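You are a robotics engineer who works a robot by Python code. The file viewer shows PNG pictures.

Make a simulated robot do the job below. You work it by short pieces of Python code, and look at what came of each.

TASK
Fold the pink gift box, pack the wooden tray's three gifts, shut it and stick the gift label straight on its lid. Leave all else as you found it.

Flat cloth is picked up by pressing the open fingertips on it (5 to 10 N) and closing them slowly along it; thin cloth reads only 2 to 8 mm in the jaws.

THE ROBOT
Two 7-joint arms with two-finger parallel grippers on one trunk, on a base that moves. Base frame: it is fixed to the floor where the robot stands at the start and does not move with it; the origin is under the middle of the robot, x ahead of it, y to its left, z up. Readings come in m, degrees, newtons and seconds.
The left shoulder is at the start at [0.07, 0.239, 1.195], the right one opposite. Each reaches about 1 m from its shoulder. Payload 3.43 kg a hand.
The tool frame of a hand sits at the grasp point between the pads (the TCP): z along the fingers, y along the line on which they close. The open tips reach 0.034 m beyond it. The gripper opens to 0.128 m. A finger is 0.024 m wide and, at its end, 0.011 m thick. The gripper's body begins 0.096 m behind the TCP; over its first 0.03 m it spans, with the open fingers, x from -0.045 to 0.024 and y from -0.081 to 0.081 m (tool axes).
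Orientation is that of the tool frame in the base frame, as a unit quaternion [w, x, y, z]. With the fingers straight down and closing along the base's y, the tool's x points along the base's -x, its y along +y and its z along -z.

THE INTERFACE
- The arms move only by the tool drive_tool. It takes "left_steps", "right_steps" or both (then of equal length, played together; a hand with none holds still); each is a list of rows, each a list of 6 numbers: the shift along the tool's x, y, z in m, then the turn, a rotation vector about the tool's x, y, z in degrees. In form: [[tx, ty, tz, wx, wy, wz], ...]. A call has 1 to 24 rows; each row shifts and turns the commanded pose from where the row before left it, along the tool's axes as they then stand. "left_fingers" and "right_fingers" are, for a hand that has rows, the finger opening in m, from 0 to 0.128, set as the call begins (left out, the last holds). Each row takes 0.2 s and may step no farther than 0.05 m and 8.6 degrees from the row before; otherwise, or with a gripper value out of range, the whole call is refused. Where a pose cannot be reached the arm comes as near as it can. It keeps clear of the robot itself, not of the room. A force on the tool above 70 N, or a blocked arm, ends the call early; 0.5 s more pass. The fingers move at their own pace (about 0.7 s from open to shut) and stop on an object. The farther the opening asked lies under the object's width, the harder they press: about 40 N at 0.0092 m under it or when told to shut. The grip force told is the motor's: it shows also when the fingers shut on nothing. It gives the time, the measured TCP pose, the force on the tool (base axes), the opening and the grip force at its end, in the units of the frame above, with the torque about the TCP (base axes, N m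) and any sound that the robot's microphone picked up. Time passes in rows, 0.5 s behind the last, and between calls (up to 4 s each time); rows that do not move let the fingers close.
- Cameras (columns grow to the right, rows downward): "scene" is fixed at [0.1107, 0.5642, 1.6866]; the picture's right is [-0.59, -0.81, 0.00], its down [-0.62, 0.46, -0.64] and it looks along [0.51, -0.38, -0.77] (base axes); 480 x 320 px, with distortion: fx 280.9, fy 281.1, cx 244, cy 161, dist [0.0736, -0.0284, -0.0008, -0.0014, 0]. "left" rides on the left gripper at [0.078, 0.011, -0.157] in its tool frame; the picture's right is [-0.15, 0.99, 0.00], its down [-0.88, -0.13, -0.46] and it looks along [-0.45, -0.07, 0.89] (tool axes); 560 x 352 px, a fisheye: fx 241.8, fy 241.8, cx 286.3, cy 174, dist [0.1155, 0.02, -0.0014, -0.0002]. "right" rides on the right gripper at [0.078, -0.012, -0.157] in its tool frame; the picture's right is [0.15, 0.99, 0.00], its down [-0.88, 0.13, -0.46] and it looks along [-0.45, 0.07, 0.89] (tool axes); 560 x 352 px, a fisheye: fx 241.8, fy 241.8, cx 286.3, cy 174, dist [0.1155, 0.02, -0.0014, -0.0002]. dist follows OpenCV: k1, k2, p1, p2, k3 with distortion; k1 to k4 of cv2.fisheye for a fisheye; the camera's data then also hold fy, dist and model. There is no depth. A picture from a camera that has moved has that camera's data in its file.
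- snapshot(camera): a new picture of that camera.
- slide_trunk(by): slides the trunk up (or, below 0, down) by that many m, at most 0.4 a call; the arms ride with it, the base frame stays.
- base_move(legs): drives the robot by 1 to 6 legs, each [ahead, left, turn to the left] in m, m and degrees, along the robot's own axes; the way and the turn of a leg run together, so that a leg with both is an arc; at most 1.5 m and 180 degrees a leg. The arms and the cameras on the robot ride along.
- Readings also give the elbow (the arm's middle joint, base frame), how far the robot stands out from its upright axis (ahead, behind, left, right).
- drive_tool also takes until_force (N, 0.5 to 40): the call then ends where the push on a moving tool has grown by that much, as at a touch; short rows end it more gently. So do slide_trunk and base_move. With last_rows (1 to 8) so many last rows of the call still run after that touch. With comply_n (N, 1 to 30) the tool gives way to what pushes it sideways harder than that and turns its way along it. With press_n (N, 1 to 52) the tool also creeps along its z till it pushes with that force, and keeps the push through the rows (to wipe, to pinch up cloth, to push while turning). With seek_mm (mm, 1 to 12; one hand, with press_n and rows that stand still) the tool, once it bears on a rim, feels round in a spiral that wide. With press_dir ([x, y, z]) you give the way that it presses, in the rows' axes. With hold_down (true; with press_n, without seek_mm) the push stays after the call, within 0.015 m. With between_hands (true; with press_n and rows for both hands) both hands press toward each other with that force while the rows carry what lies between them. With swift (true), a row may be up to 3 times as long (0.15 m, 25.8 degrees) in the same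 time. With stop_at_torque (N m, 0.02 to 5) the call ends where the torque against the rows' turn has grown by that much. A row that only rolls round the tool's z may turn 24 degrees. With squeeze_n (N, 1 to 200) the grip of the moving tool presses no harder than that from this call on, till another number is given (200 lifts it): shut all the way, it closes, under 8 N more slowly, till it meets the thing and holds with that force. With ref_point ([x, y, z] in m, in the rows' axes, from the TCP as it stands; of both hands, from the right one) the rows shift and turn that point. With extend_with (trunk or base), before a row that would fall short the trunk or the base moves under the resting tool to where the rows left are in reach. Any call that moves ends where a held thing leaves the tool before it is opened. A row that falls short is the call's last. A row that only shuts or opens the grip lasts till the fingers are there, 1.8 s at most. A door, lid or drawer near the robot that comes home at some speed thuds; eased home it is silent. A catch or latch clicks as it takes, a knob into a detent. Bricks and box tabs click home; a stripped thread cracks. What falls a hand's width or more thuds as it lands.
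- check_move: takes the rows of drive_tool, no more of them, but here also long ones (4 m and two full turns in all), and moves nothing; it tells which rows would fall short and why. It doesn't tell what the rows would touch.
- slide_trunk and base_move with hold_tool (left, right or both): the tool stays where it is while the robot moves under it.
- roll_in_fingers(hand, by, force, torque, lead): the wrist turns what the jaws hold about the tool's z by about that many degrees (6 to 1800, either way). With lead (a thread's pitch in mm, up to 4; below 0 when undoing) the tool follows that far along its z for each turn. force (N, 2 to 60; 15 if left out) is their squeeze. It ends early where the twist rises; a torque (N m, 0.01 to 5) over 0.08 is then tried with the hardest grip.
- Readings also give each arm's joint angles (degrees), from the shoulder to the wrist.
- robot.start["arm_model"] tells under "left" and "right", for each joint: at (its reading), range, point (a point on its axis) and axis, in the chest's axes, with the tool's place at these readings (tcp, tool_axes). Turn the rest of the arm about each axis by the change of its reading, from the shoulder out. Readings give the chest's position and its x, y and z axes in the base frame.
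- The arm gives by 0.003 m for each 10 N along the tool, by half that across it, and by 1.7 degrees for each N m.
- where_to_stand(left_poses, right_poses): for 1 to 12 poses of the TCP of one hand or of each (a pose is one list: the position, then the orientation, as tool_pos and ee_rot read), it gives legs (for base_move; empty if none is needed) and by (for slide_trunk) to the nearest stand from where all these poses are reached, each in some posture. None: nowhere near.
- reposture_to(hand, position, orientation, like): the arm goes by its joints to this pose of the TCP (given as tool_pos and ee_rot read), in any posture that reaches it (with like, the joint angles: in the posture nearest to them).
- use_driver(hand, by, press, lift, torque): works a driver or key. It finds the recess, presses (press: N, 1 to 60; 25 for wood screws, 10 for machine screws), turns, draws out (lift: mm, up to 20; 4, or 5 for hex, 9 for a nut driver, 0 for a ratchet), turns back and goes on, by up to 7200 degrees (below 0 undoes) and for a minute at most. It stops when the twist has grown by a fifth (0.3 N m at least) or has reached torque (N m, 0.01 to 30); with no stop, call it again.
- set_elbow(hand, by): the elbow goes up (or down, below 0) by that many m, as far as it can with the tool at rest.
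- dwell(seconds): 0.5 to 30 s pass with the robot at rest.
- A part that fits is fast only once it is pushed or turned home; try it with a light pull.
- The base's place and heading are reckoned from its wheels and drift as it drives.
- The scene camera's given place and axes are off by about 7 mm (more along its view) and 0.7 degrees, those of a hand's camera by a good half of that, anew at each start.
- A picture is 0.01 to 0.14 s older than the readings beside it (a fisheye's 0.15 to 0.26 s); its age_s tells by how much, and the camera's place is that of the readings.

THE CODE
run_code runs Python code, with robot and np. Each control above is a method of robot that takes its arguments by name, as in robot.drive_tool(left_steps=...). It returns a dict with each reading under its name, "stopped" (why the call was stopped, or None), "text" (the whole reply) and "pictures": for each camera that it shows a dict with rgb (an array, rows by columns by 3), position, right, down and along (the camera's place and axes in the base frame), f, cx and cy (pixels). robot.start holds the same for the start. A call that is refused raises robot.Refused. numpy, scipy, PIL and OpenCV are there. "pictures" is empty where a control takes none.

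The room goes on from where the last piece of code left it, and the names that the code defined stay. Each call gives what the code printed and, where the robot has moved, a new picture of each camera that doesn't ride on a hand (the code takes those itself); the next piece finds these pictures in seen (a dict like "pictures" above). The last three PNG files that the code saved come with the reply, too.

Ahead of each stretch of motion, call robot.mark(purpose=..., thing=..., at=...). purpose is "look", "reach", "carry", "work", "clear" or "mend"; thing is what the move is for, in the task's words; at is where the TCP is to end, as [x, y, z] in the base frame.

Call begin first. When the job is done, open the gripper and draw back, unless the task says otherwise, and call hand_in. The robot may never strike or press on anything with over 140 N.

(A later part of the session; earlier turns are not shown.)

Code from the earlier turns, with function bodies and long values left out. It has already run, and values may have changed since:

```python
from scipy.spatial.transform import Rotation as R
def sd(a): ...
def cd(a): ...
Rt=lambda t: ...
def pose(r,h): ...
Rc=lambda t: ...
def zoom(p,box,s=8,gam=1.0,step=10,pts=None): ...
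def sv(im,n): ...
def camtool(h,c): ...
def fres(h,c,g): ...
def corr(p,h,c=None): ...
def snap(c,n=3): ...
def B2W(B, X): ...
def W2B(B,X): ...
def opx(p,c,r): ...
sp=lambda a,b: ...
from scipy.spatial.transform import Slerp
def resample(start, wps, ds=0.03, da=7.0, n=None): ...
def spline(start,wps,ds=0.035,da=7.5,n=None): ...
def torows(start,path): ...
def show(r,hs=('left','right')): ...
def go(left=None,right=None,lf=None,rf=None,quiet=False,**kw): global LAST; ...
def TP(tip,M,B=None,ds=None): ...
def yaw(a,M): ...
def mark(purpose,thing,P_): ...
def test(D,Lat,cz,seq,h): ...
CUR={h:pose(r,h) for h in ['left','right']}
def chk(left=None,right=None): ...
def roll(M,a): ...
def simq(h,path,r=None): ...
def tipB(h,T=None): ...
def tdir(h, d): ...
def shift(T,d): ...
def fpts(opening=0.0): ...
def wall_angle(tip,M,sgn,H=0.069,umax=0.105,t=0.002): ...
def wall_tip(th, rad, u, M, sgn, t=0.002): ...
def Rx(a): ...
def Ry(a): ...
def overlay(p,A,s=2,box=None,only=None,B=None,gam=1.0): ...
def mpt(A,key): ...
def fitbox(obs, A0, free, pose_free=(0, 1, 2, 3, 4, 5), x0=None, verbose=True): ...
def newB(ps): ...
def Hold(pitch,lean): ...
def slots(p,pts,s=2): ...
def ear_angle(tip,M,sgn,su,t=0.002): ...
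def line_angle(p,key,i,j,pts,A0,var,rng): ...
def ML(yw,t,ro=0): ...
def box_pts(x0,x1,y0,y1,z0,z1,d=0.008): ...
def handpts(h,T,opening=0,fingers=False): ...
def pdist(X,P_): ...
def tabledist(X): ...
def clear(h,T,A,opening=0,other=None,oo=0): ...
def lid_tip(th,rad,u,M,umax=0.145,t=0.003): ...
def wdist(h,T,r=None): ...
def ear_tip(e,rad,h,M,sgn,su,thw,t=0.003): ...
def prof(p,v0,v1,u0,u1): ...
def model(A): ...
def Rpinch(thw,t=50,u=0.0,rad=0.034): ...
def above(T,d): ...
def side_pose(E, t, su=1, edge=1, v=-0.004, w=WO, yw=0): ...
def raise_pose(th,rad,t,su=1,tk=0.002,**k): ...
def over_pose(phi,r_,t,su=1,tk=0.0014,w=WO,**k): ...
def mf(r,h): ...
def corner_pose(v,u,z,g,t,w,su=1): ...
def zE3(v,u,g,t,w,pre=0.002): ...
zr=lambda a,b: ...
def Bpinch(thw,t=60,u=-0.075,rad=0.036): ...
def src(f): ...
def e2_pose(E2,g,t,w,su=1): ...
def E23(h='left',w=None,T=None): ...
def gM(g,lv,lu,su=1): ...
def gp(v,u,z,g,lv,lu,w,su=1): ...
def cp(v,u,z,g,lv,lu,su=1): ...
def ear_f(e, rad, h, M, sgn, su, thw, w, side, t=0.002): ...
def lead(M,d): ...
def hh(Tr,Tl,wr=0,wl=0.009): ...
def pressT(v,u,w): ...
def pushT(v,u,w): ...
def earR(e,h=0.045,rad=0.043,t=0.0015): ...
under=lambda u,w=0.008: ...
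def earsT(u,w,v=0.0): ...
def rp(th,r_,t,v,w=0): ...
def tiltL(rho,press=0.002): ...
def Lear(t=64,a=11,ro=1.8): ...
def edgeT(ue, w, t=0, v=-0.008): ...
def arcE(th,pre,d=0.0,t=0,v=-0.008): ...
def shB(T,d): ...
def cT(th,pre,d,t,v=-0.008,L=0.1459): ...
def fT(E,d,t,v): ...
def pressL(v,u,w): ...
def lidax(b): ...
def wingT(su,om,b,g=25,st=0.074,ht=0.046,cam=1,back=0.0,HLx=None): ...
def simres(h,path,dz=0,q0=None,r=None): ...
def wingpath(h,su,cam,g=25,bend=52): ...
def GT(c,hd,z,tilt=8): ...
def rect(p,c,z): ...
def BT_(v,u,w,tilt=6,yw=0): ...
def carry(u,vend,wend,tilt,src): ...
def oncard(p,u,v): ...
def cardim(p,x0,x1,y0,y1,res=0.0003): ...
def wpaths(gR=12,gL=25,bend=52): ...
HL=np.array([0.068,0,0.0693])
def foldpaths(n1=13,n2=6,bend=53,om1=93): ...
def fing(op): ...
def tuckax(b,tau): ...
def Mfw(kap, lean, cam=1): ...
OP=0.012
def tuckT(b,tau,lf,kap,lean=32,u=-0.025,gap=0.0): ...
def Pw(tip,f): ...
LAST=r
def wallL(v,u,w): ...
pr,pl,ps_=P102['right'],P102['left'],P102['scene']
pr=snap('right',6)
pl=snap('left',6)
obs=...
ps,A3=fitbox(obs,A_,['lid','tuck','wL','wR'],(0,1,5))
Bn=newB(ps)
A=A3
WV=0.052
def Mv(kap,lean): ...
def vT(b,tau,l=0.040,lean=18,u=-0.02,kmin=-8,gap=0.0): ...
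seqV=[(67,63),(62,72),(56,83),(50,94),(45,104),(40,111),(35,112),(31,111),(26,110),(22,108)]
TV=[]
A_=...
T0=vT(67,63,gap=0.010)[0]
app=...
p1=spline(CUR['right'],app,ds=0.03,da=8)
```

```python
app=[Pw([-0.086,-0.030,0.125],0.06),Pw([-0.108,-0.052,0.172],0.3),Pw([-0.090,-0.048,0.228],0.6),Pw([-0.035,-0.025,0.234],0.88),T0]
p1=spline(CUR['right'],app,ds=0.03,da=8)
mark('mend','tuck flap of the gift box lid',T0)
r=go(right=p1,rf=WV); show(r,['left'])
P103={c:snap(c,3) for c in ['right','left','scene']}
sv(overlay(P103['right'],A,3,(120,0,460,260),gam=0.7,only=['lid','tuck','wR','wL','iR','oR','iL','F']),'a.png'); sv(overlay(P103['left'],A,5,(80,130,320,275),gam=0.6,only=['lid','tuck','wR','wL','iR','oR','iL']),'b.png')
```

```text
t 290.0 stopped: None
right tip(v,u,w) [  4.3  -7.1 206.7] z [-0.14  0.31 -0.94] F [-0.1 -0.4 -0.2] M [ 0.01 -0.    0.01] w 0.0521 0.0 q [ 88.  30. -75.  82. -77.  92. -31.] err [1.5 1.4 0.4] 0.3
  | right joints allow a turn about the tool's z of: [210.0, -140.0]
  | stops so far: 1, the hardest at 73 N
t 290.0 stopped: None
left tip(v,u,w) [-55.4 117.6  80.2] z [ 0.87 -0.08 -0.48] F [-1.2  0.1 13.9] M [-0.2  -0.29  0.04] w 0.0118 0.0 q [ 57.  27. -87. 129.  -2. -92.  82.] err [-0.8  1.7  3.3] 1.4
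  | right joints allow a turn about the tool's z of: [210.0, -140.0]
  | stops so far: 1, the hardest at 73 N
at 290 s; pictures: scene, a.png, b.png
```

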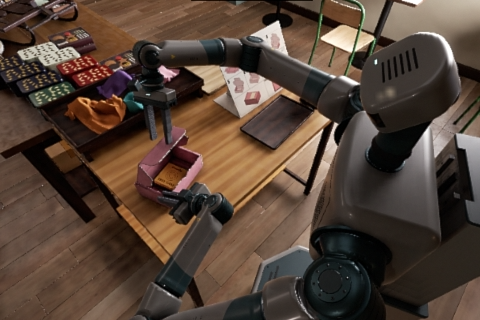

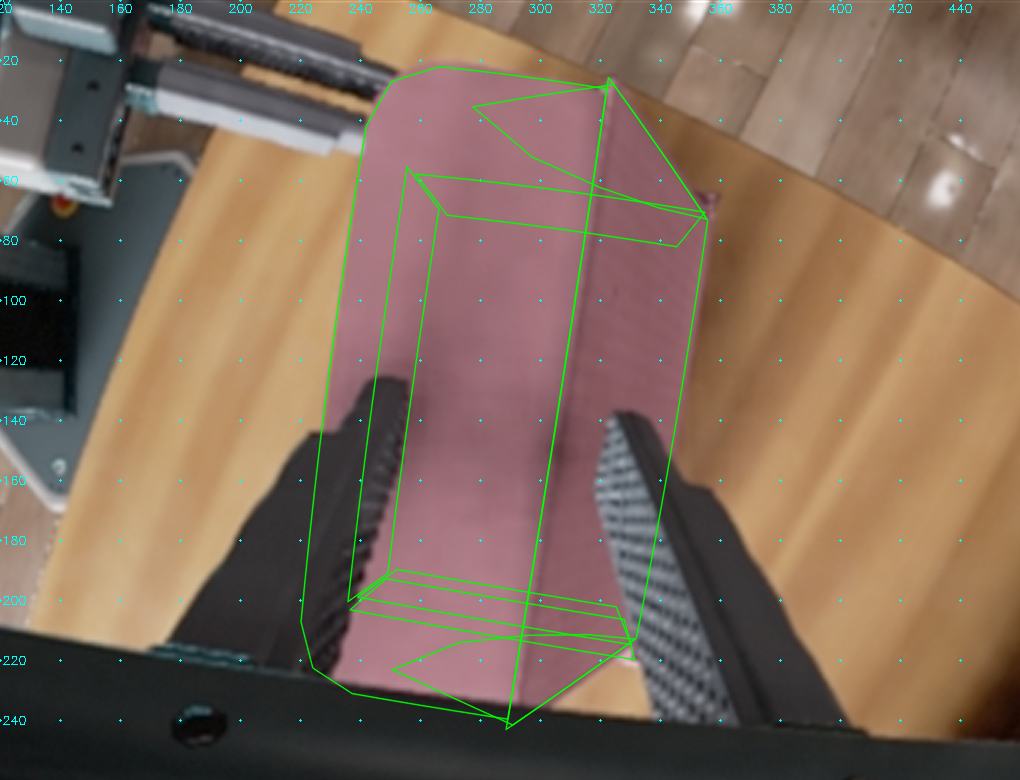

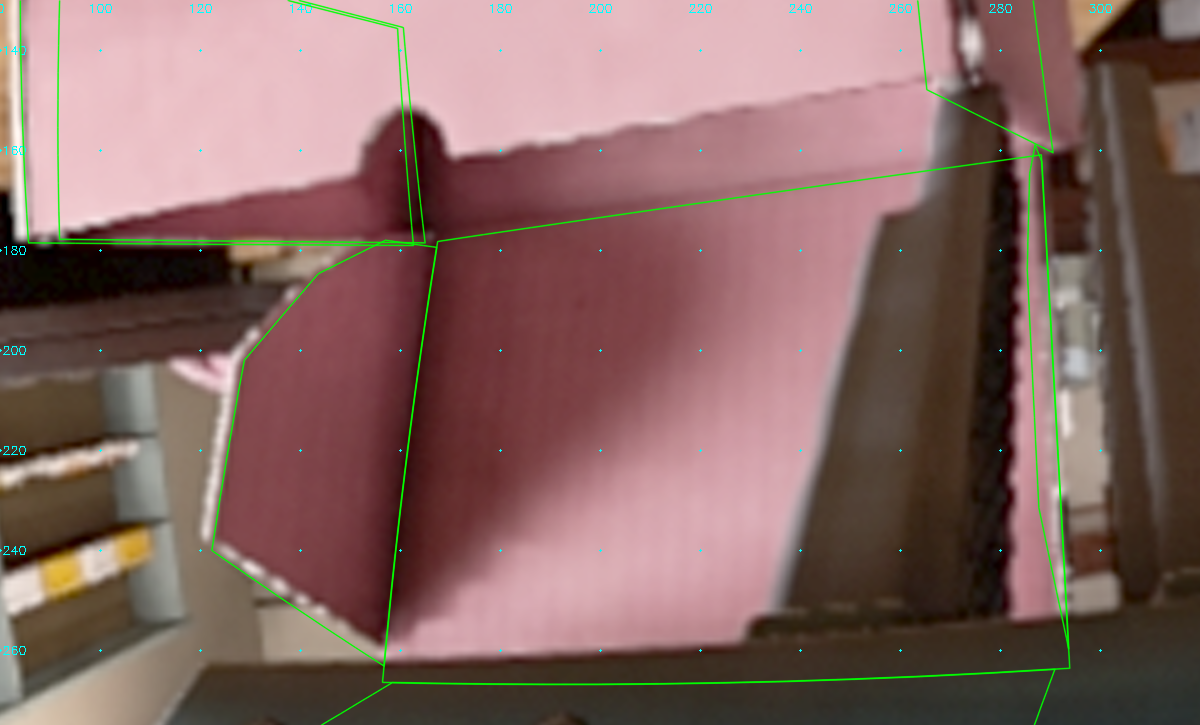

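```python
p2=spline(CUR['right'],TV[:7],ds=0.011,da=5)
print(len(p2))
mark('work','lid of the pink gift box',p2[-1])
r=go(right=p2,until_force=15); show(r,['left'])
P104={c:snap(c,3) for c in ['right','left','scene']}
A.update(wL=89,wR=89,tuck=109,lid=53.4)
O_=['lid','tuck','wR','wL','iR','oR','iL','F']
sv(overlay(P104['right'],A,3,(120,0,460,260),gam=0.7,only=O_),'a.png'); sv(overlay(P104['left'],A,4,(70,100,320,275),gam=0.6,only=O_),'b.png'); sv(overlay(P104['scene'],A,10,(125,115,225,215),gam=0.7,only=O_),'c.png')
```

```text
10
t 294.8 stopped: None
right tip(v,u,w) [-26.4  -6.8 121.1] z [ 0.22  0.31 -0.92] F [-2.2  0.5  5.8] M [-0.01 -0.12 -0.03] w 0.0527 3.1 q [  80.   39.  -79.  110. -104.   75.  -16.] err [0.6 1.7 4.3] 0.3
  | right joints allow a turn about the tool's z of: [200.0, -150.0]
  | stops so far: 1, the hardest at 73 N
t 294.8 stopped: None
left tip(v,u,w) [-56.3 118.5  79.9] z [ 0.87 -0.08 -0.48] F [ 0.5  2.4 10. ] M [-0.09 -0.23  0.06] w 0.0117 0.0 q [ 57.  27. -87. 128.  -2. -92.  82.] err [-1.6  2.6  3.2] 1.1
  | right joints allow a turn about the tool's z of: [200.0, -150.0]
  | stops so far: 1, the hardest at 73 N
at 295 s; pictures: scene, a.png, b.png, c.png
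```

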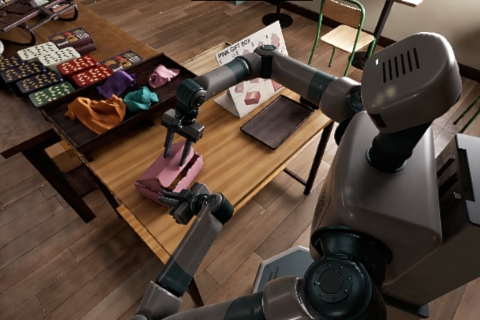

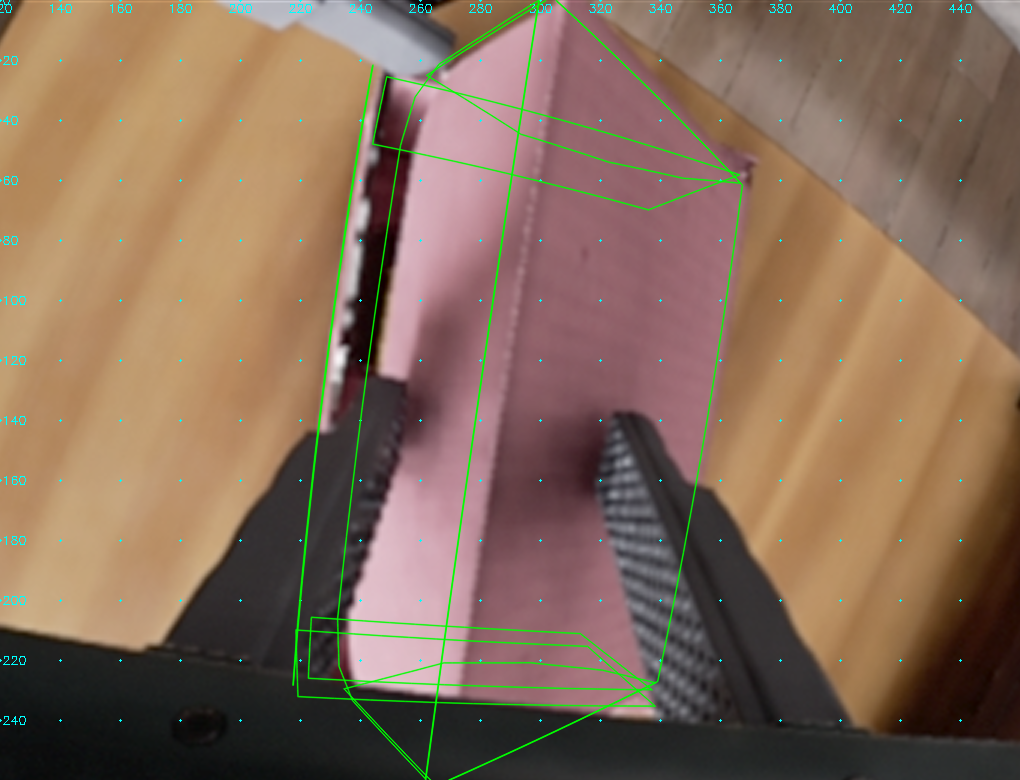

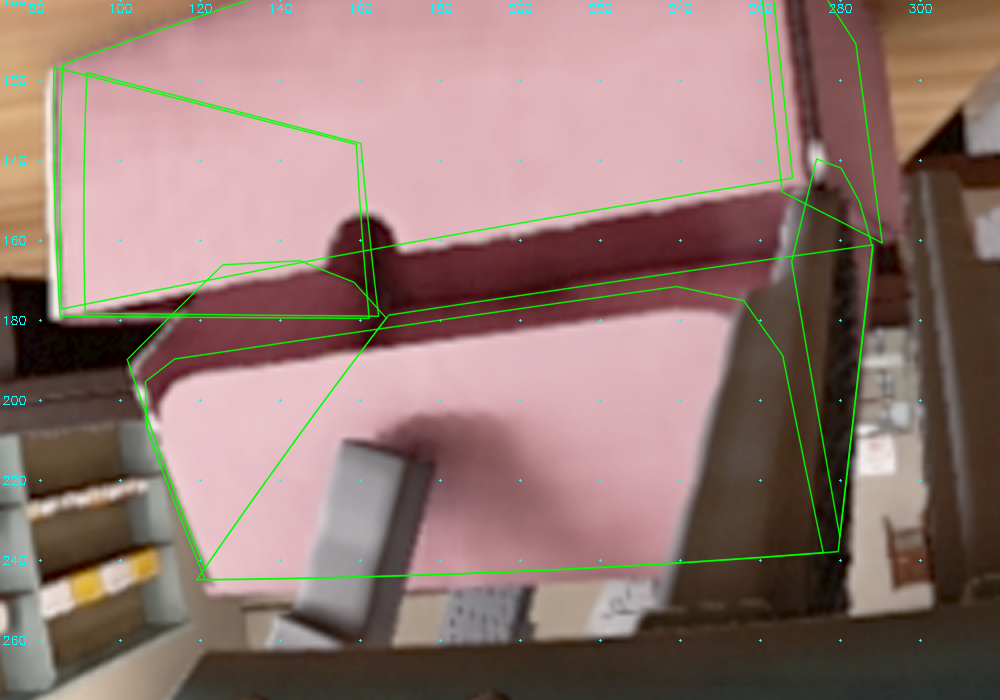

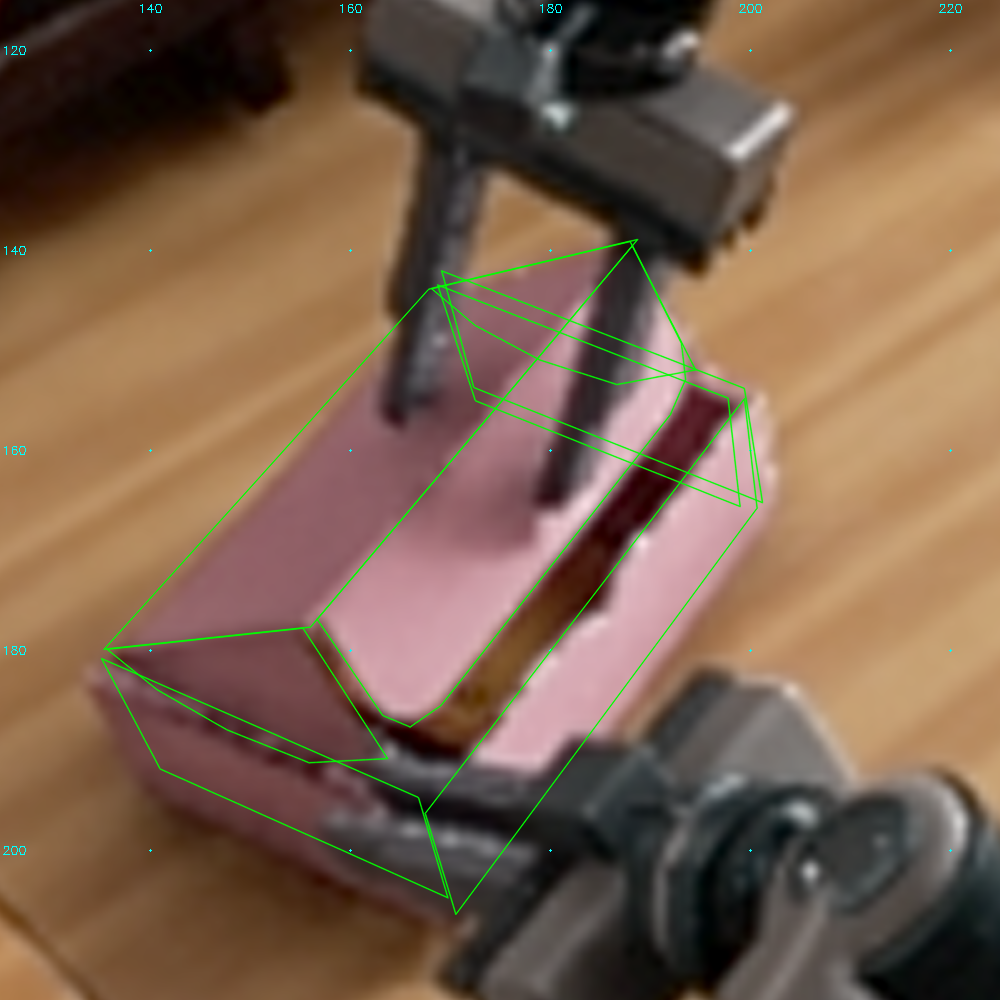

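```python
seq=[(30,111,0.039),(25,110,0.036),(20,108,0.032),(17,106,0.030)]
TV2=[]
for b,t,l in seq:
    T,k,m=vT(b,t,l); TV2.append(T); A_=dict(A); A_.update(tuck=t,lid=89.4-b)
    print(b,t,'kap',round(k),'m',round(m*1000),np.round(tipB('right',T)*1000),'end',np.round(model(A_)['tuck'][4][[0,2]]*1000),clear('right',T,A_,WV,CUR['left'],OP))
p3=spline(CUR['right'],TV2,ds=0.009,da=5)
mark('work','lid of the pink gift box',p3[-1])
r=go(right=p3,until_force=15); show(r,['left'])
P105={c:snap(c,3) for c in ['right','left','scene']}
A.update(tuck=107,lid=69)
sv(overlay(P105['right'],A,3,(120,0,460,260),gam=0.7,only=O_),'a.png'); sv(zoom(P105['left'],(70,80,320,255),4,0.8),'b.png'); sv(zoom(P105['scene'],(125,115,225,215),10,0.7),'c.png')
```

```text
30 111 kap 17 m 48 [-31.  -9. 109.] end [-58.  71.] body: lid 79 tuck 79 wR 82 | fing: tuck 1 lid 1 F 27 | hands 83
25 110 kap 18 m 49 [-34.  -9. 102.] end [-59.  60.] body: lid 80 tuck 80 wR 84 | fing: tuck 1 lid 1 F 19 | hands 79
20 108 kap 18 m 50 [-36.  -9.  95.] end [-60.  49.] body: lid 83 tuck 83 wR 86 | fing: tuck 1 lid 1 F 11 | hands 77
17 106 kap 19 m 49 [-38.  -9.  90.] end [-61.  42.] body: lid 85 tuck 85 wR 88 | fing: tuck 1 lid 1 F 7 | hands 76
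t 296.5 stopped: None
right tip(v,u,w) [-39.2  -7.3  93.6] z [ 0.31  0.32 -0.9 ] F [-4.   0.6  5.3] M [ 0.05 -0.18 -0.01] w 0.0529 3.5 q [  76.   41.  -81.  116. -114.   73.  -12.] err [-1.2  0.9  3.2] 0.6
  | right joints allow a turn about the tool's z of: [210.0, -170.0]
  | stops so far: 1, the hardest at 73 N
t 296.5 stopped: None
left tip(v,u,w) [-56.2 118.3  79.9] z [ 0.87 -0.08 -0.48] F [ 0.5  1.9 10.7] M [-0.09 -0.23  0.03] w 0.0118 0.0 q [ 57.  27. -87. 128.  -2. -92.  82.] err [-1.5  2.5  3.2] 1.1
  | right joints allow a turn about the tool's z of: [210.0, -170.0]
  | stops so far: 1, the hardest at 73 N
at 297 s; pictures: scene, a.png, b.png, c.png
```

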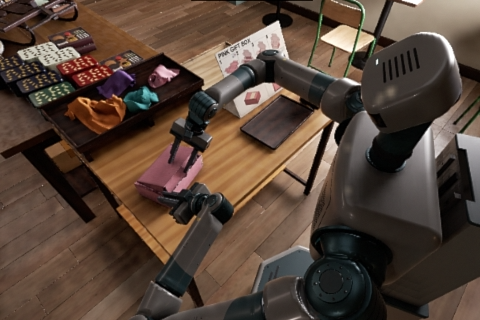

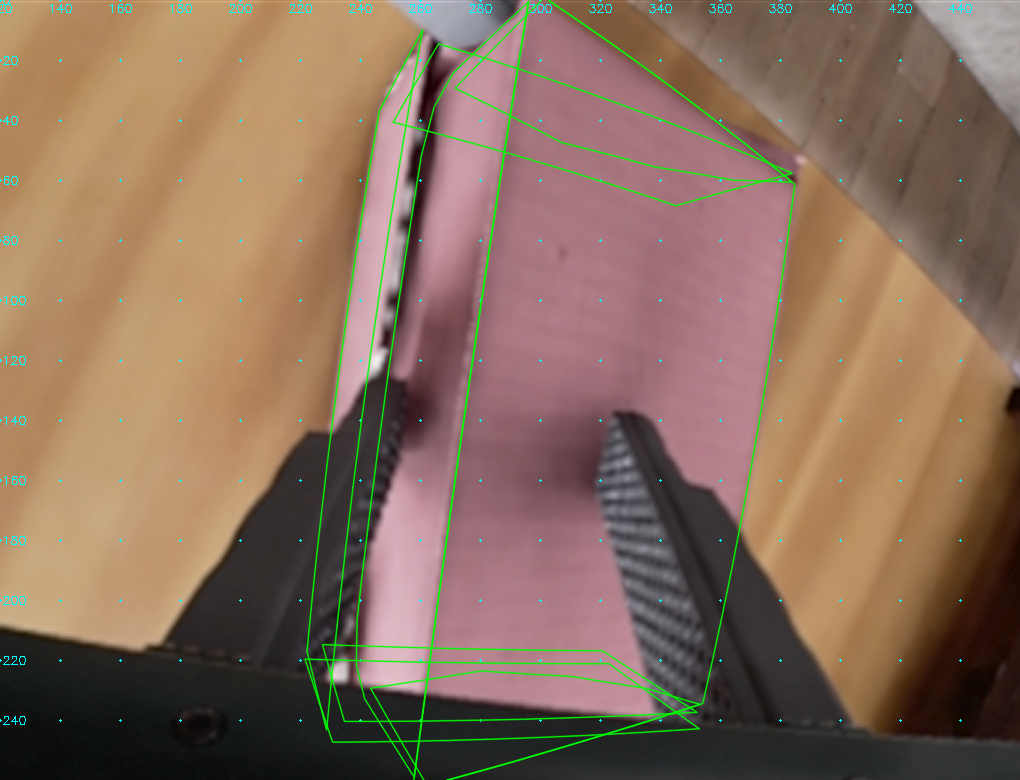

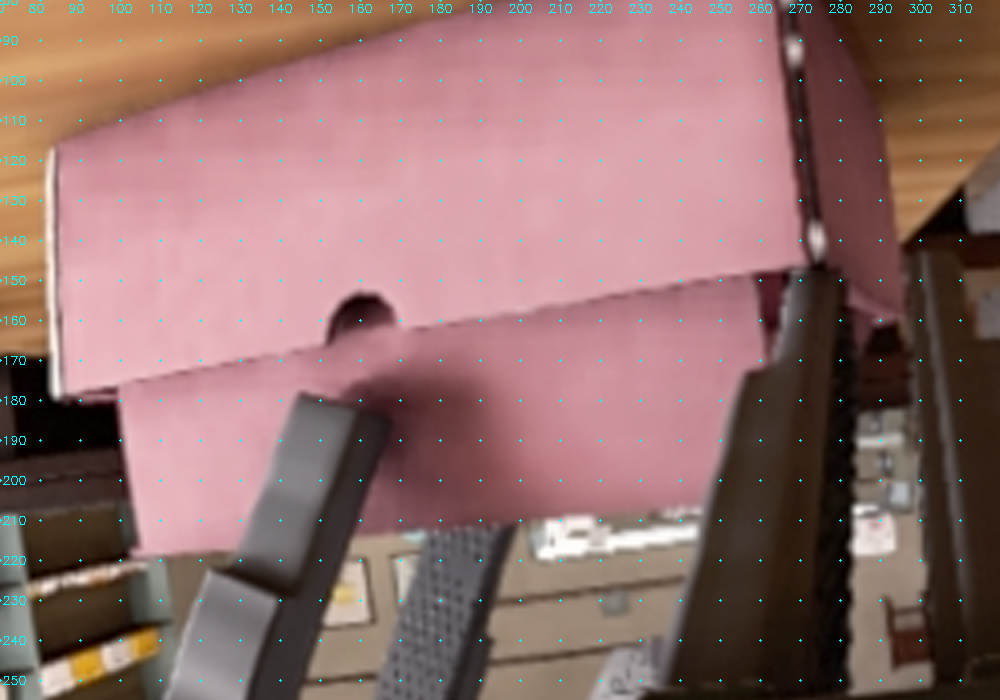

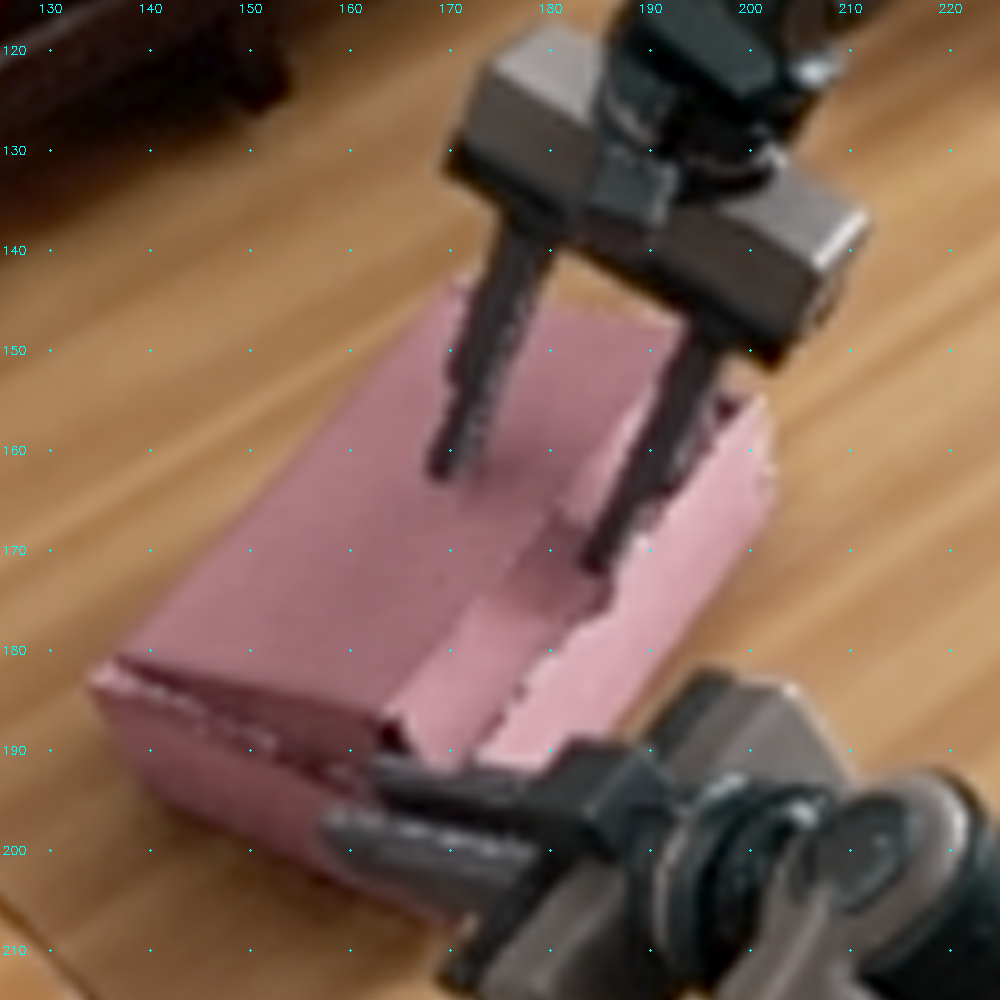

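```python
P106={c:snap(c,3) for c in ('scene','left','right')}
sv(zoom(P106['scene'],(0,0,480,320),3,1.0,0),'a.png')
sv(overlay(P106['right'],A,2,only=O_),'b.png')
sv(overlay(P106['left'],A,2,only=O_),'c.png')
print(A); show(LAST)
print(np.round(tipB('right')*1000,1), np.round(tipB('left')*1000,1))
```

```text
{'F': 88, 'FL': 90, 'B': np.float64(90.56212142193644), 'BL': 90, 'wL': 89, 'lid': 69, 'oL': 90, 'iL': 180, 'aL': 90, 'BR': 90, 'FR': 90, 'oR': 90, 'iR': 180, 'aR': 90, 'wR': 89, 'tuck': 107}
t 296.5 stopped: None
left tip(v,u,w) [-56.2 118.3  79.9] z [ 0.87 -0.08 -0.48] F [ 0.5  1.9 10.7] M [-0.09 -0.23  0.03] w 0.0118 0.0 q [ 57.  27. -87. 128.  -2. -92.  82.] err [-1.5  2.5  3.2] 1.1
right tip(v,u,w) [-39.2  -7.3  93.6] z [ 0.31  0.32 -0.9 ] F [-4.   0.6  5.3] M [ 0.05 -0.18 -0.01] w 0.0529 3.5 q [  76.   41.  -81.  116. -114.   73.  -12.] err [-1.2  0.9  3.2] 0.6
  | right joints allow a turn about the tool's z of: [210.0, -170.0]
  | stops so far: 1, the hardest at 73 N
[-38.   -8.6  90.3] [-55.  116.   76.2]
at 297 s; pictures: a.png, b.png, c.png
```

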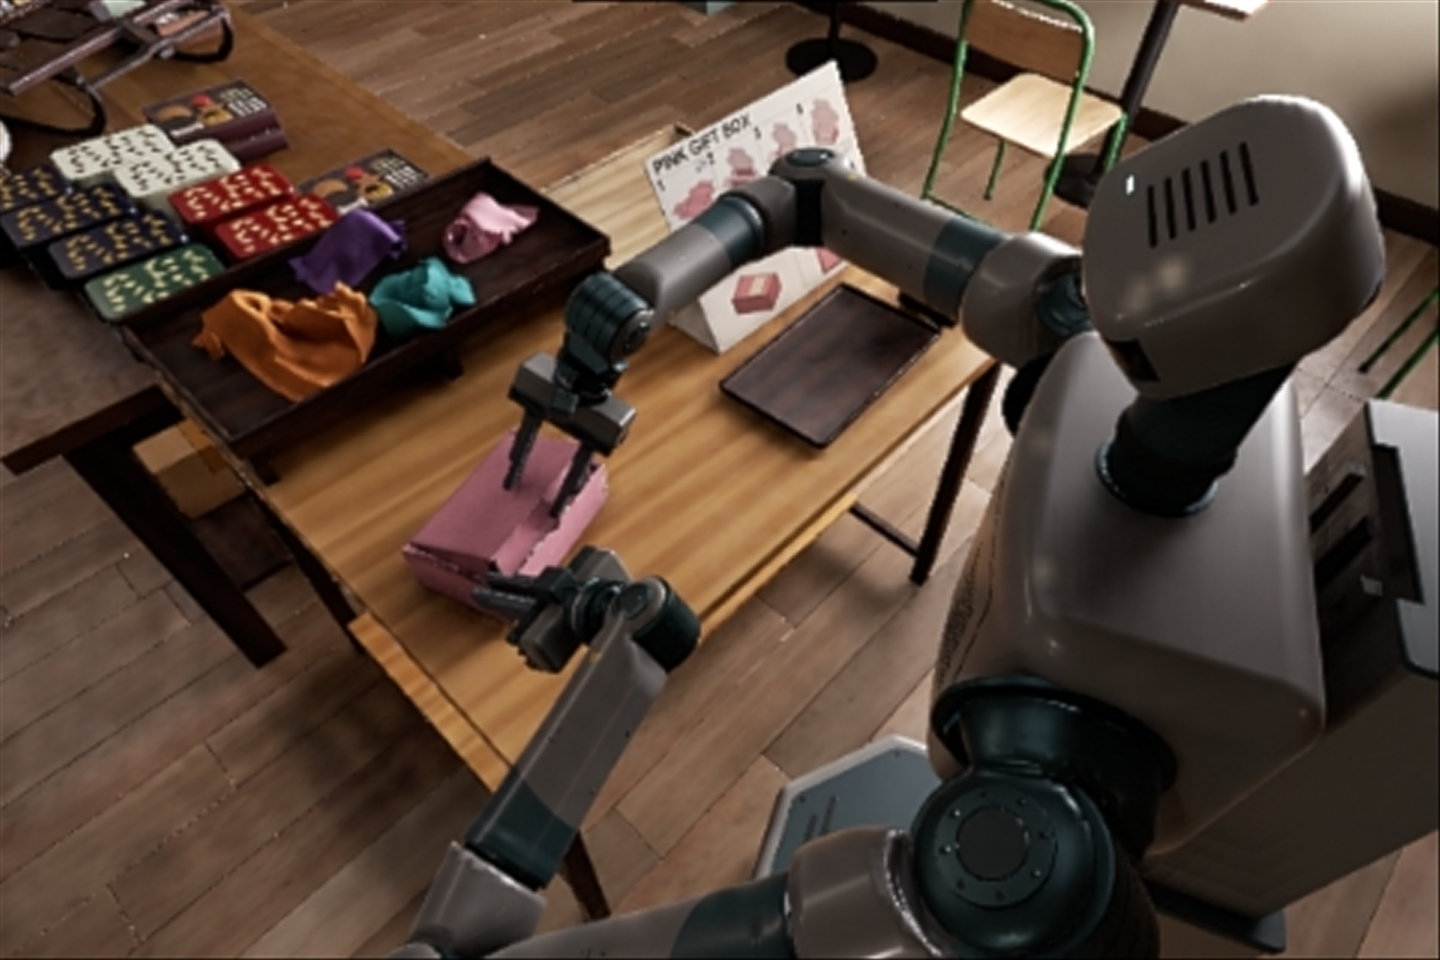

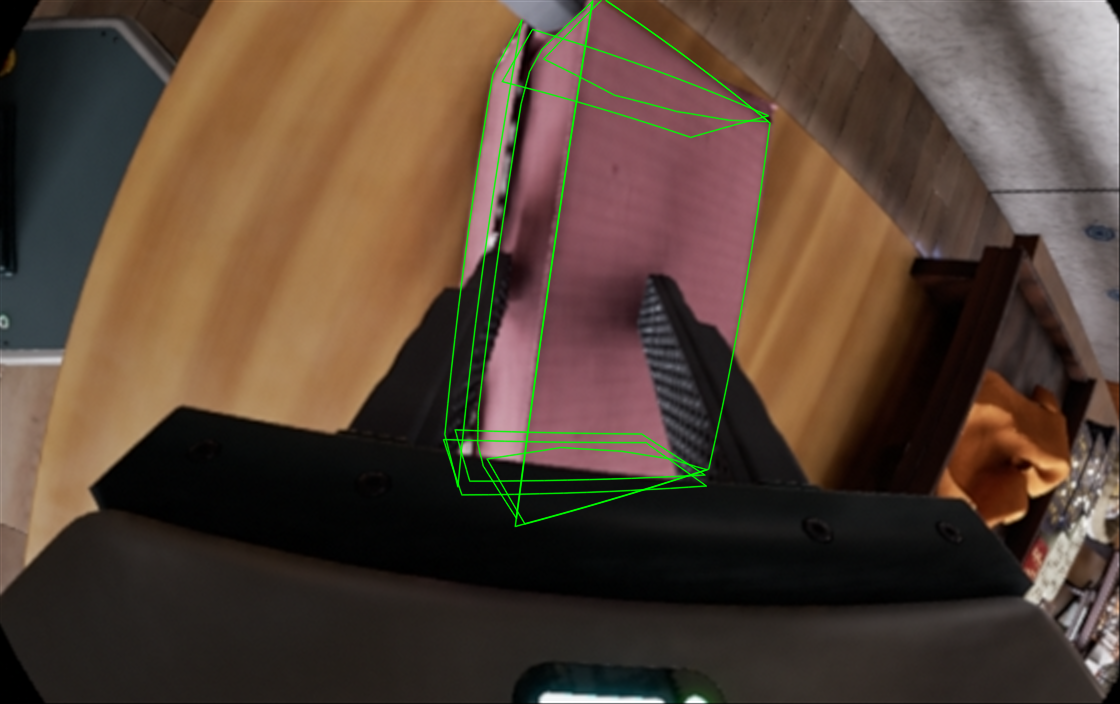

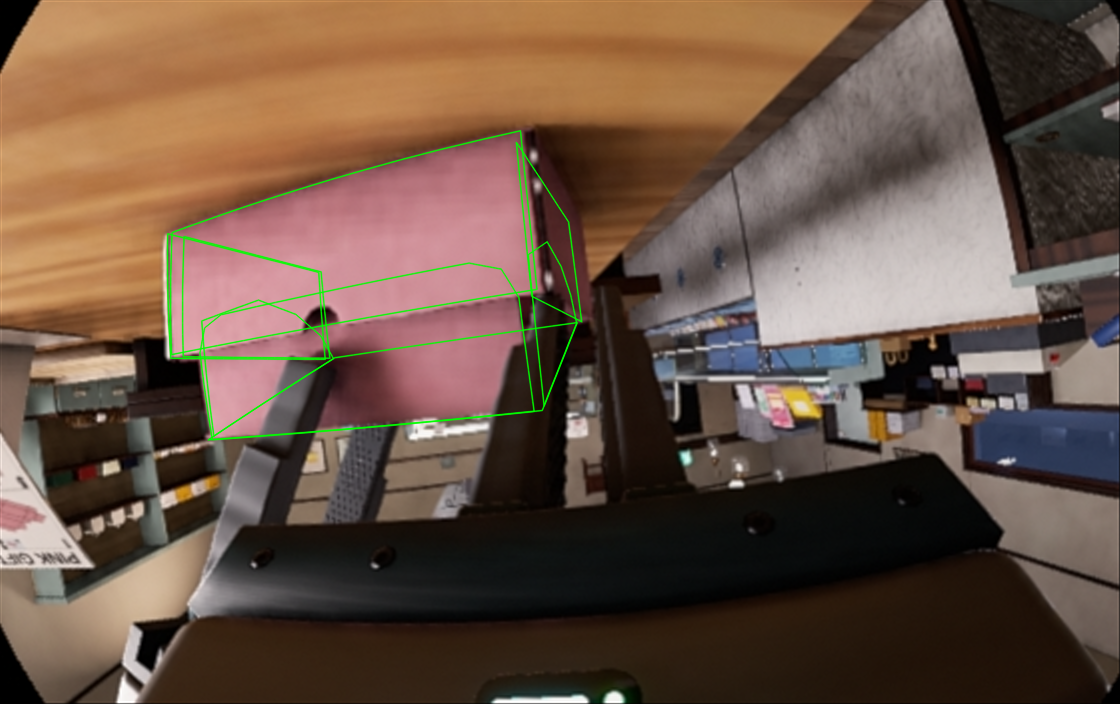

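```python
sv(zoom(P106['left'],(70,110,300,240),6,0.6,20),'a.png')
sv(zoom(P106['right'],(200,0,400,240),4,0.6,20),'b.png')
m=model(A)
for k in ('F','tuck','lid'): print(k,np.round(m[k]*1000,1))
```

```text
F [[ -68.5 -103.6   -1.2]
 [ -68.5  103.6   -1.2]
 [ -70.9  103.6   67.7]
 [ -70.9 -103.6   67.7]]
tuck [[-57.3 -93.  115.9]
 [-57.3  93.  115.9]
 [-60.2  93.   68. ]
 [-60.9  87.   55. ]
 [-61.2  73.   50. ]
 [-61.2 -73.   50. ]
 [-60.9 -87.   55. ]
 [-60.2 -93.   68. ]]
lid [[ 67.8 -96.5  69.2]
 [ 67.8  96.5  69.2]
 [-57.3  96.5 115.9]
 [-57.3 -96.5 115.9]]
at 297 s; pictures: a.png, b.png
```

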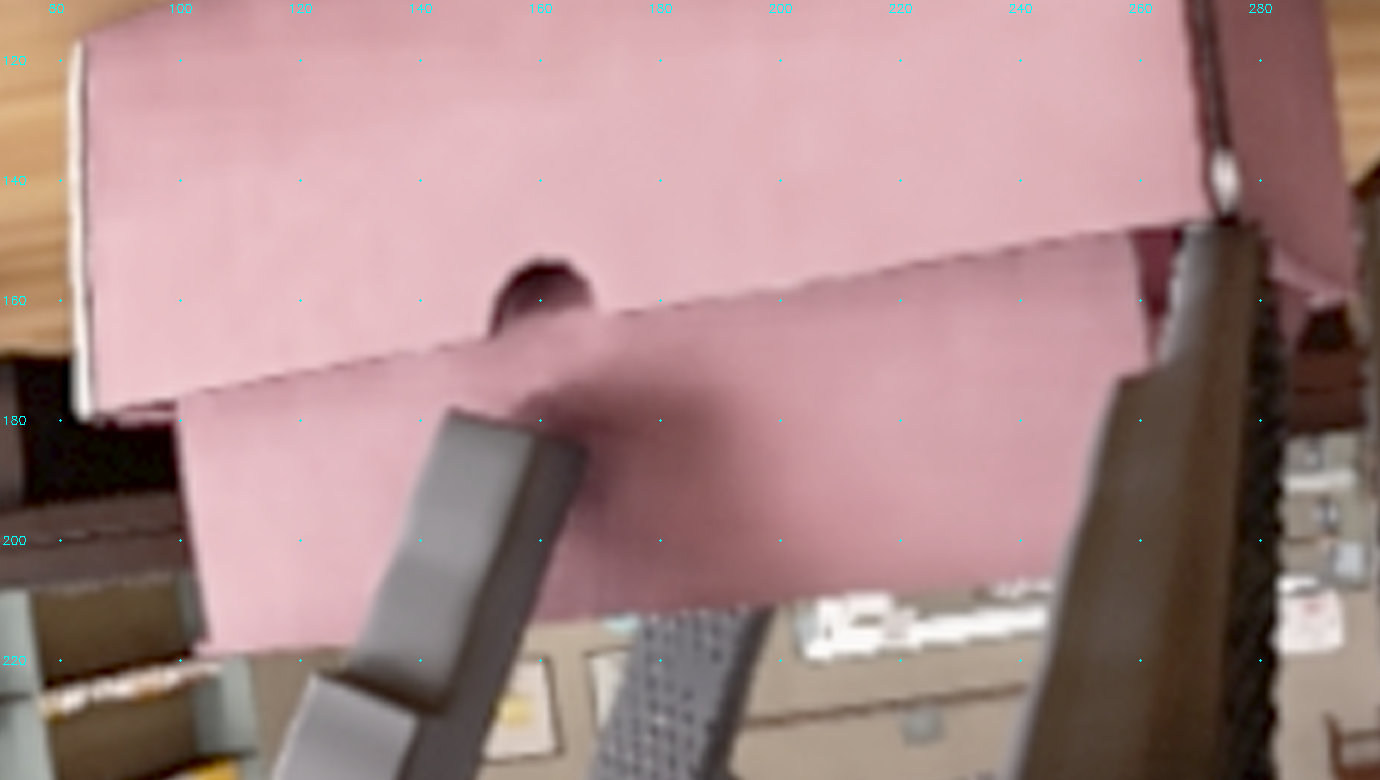

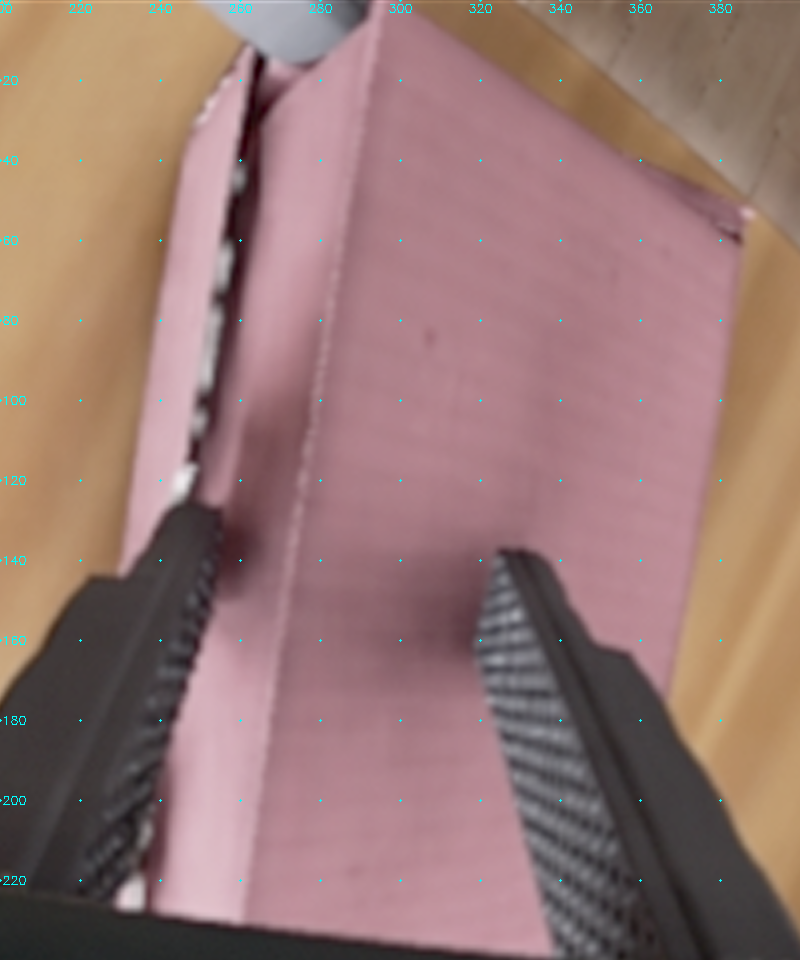

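```python
def lidT(b,s,kap,lean=18,u=-0.02,W=None):
    W=W or WV
    s_,n_=lidax(b); Pc=HL+s*s_-n_*0.00125+np.array([0,u,0]); M=Mv(kap,lean); y=np.array([cd(kap),0,sd(kap)])
    return TP(Pc-y*W/2+0.012*M[:,0],M)
path=[]
for f in np.linspace(0,1,11)[1:]:
    g=f if f<0.7 else f
    b=np.interp(f,[0,0.1,0.7,1],[17.1,15.5,0.8,-3.0])
    path.append(lidT(b,np.interp(f,[0,0.4,1],[0.0843,0.089,0.090]),np.interp(f,[0,0.7,1],[19,-2,-3])))
for p_ in path: print(np.round(tipB('right',p_)*1000,1))
simq('right',path); chk(right=path)
mark('work','lid of the pink gift box',path[-1])
r=go(right=path+[path[-1]])
show(r,['left'])
P107={c:snap(c,3) for c in ('scene','left','right')}
A['lid']=89.4; A['tuck']=90
sv(overlay(P107['right'],A,2,only=O_),'b.png')
sv(zoom(P107['left'],(70,50,320,240),5,0.6,20),'c.png')
sv(zoom(P107['scene'],(110,110,250,230),8,0.8,20),'a.png')
```

```text
[-40.   -8.6  89.7]
[-42.3  -8.6  87.8]
[-44.3  -8.6  85.8]
[-46.2  -8.6  83.7]
[-46.8  -8.6  81.3]
[-47.2  -8.6  78.9]
[-47.3  -8.6  76.4]
[-47.5  -8.6  74.6]
[-47.6  -8.6  72.7]
[-47.7  -8.6  70.9]
2 [  76.   39.  -80.  109. -104.   74.  -17.] 0.0 elb [-0.21 -0.41  0.32]
5 [ 76.  37. -79. 101. -94.  77. -22.] 0.0 elb [-0.21 -0.39  0.32]
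8 [ 76.  36. -79.  98. -91.  79. -24.] 0.0 elb [-0.2  -0.39  0.31]
9 [ 76.  36. -79.  98. -91.  79. -25.] 0.0 elb [-0.2  -0.39  0.31]
every row is in reach
t 297.9 stopped: stopped in row 4 (right hand): the held thing left the tool; the commanded pose is now the measured one
right tip(v,u,w) [-41.8  -8.9  88.3] z [ 0.2   0.31 -0.93] F [-0.6  0.4  0.8] M [-0.02  0.02 -0.01] w 0.0519 0.1 q [  77.   40.  -81.  112. -106.   74.  -15.] err [-2.5 -0.4 16.7] 15.2
  | right joints allow a turn about the tool's z of: [210.0, -160.0]
  | stops so far: 1, the hardest at 73 N
  | stopped in row 4 (right hand): the held thing left the tool; the commanded pose is now the measured one
t 297.9 stopped: stopped in row 4 (right hand): the held thing left the tool; the commanded pose is now the measured one
left tip(v,u,w) [-56.3 118.2  80.2] z [ 0.87 -0.08 -0.48] F [-0.4  2.   1.3] M [ 0.04 -0.05  0.03] w 0.0117 0.1 q [ 57.  27. -87. 128.  -2. -93.  82.] err [-1.6  2.4  3.4] 1.2
  | right joints allow a turn about the tool's z of: [210.0, -160.0]
  | stops so far: 1, the hardest at 73 N
  | stopped in row 4 (right hand): the held thing left the tool; the commanded pose is now the measured one
at 298 s; pictures: scene, b.png, c.png, a.png
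```

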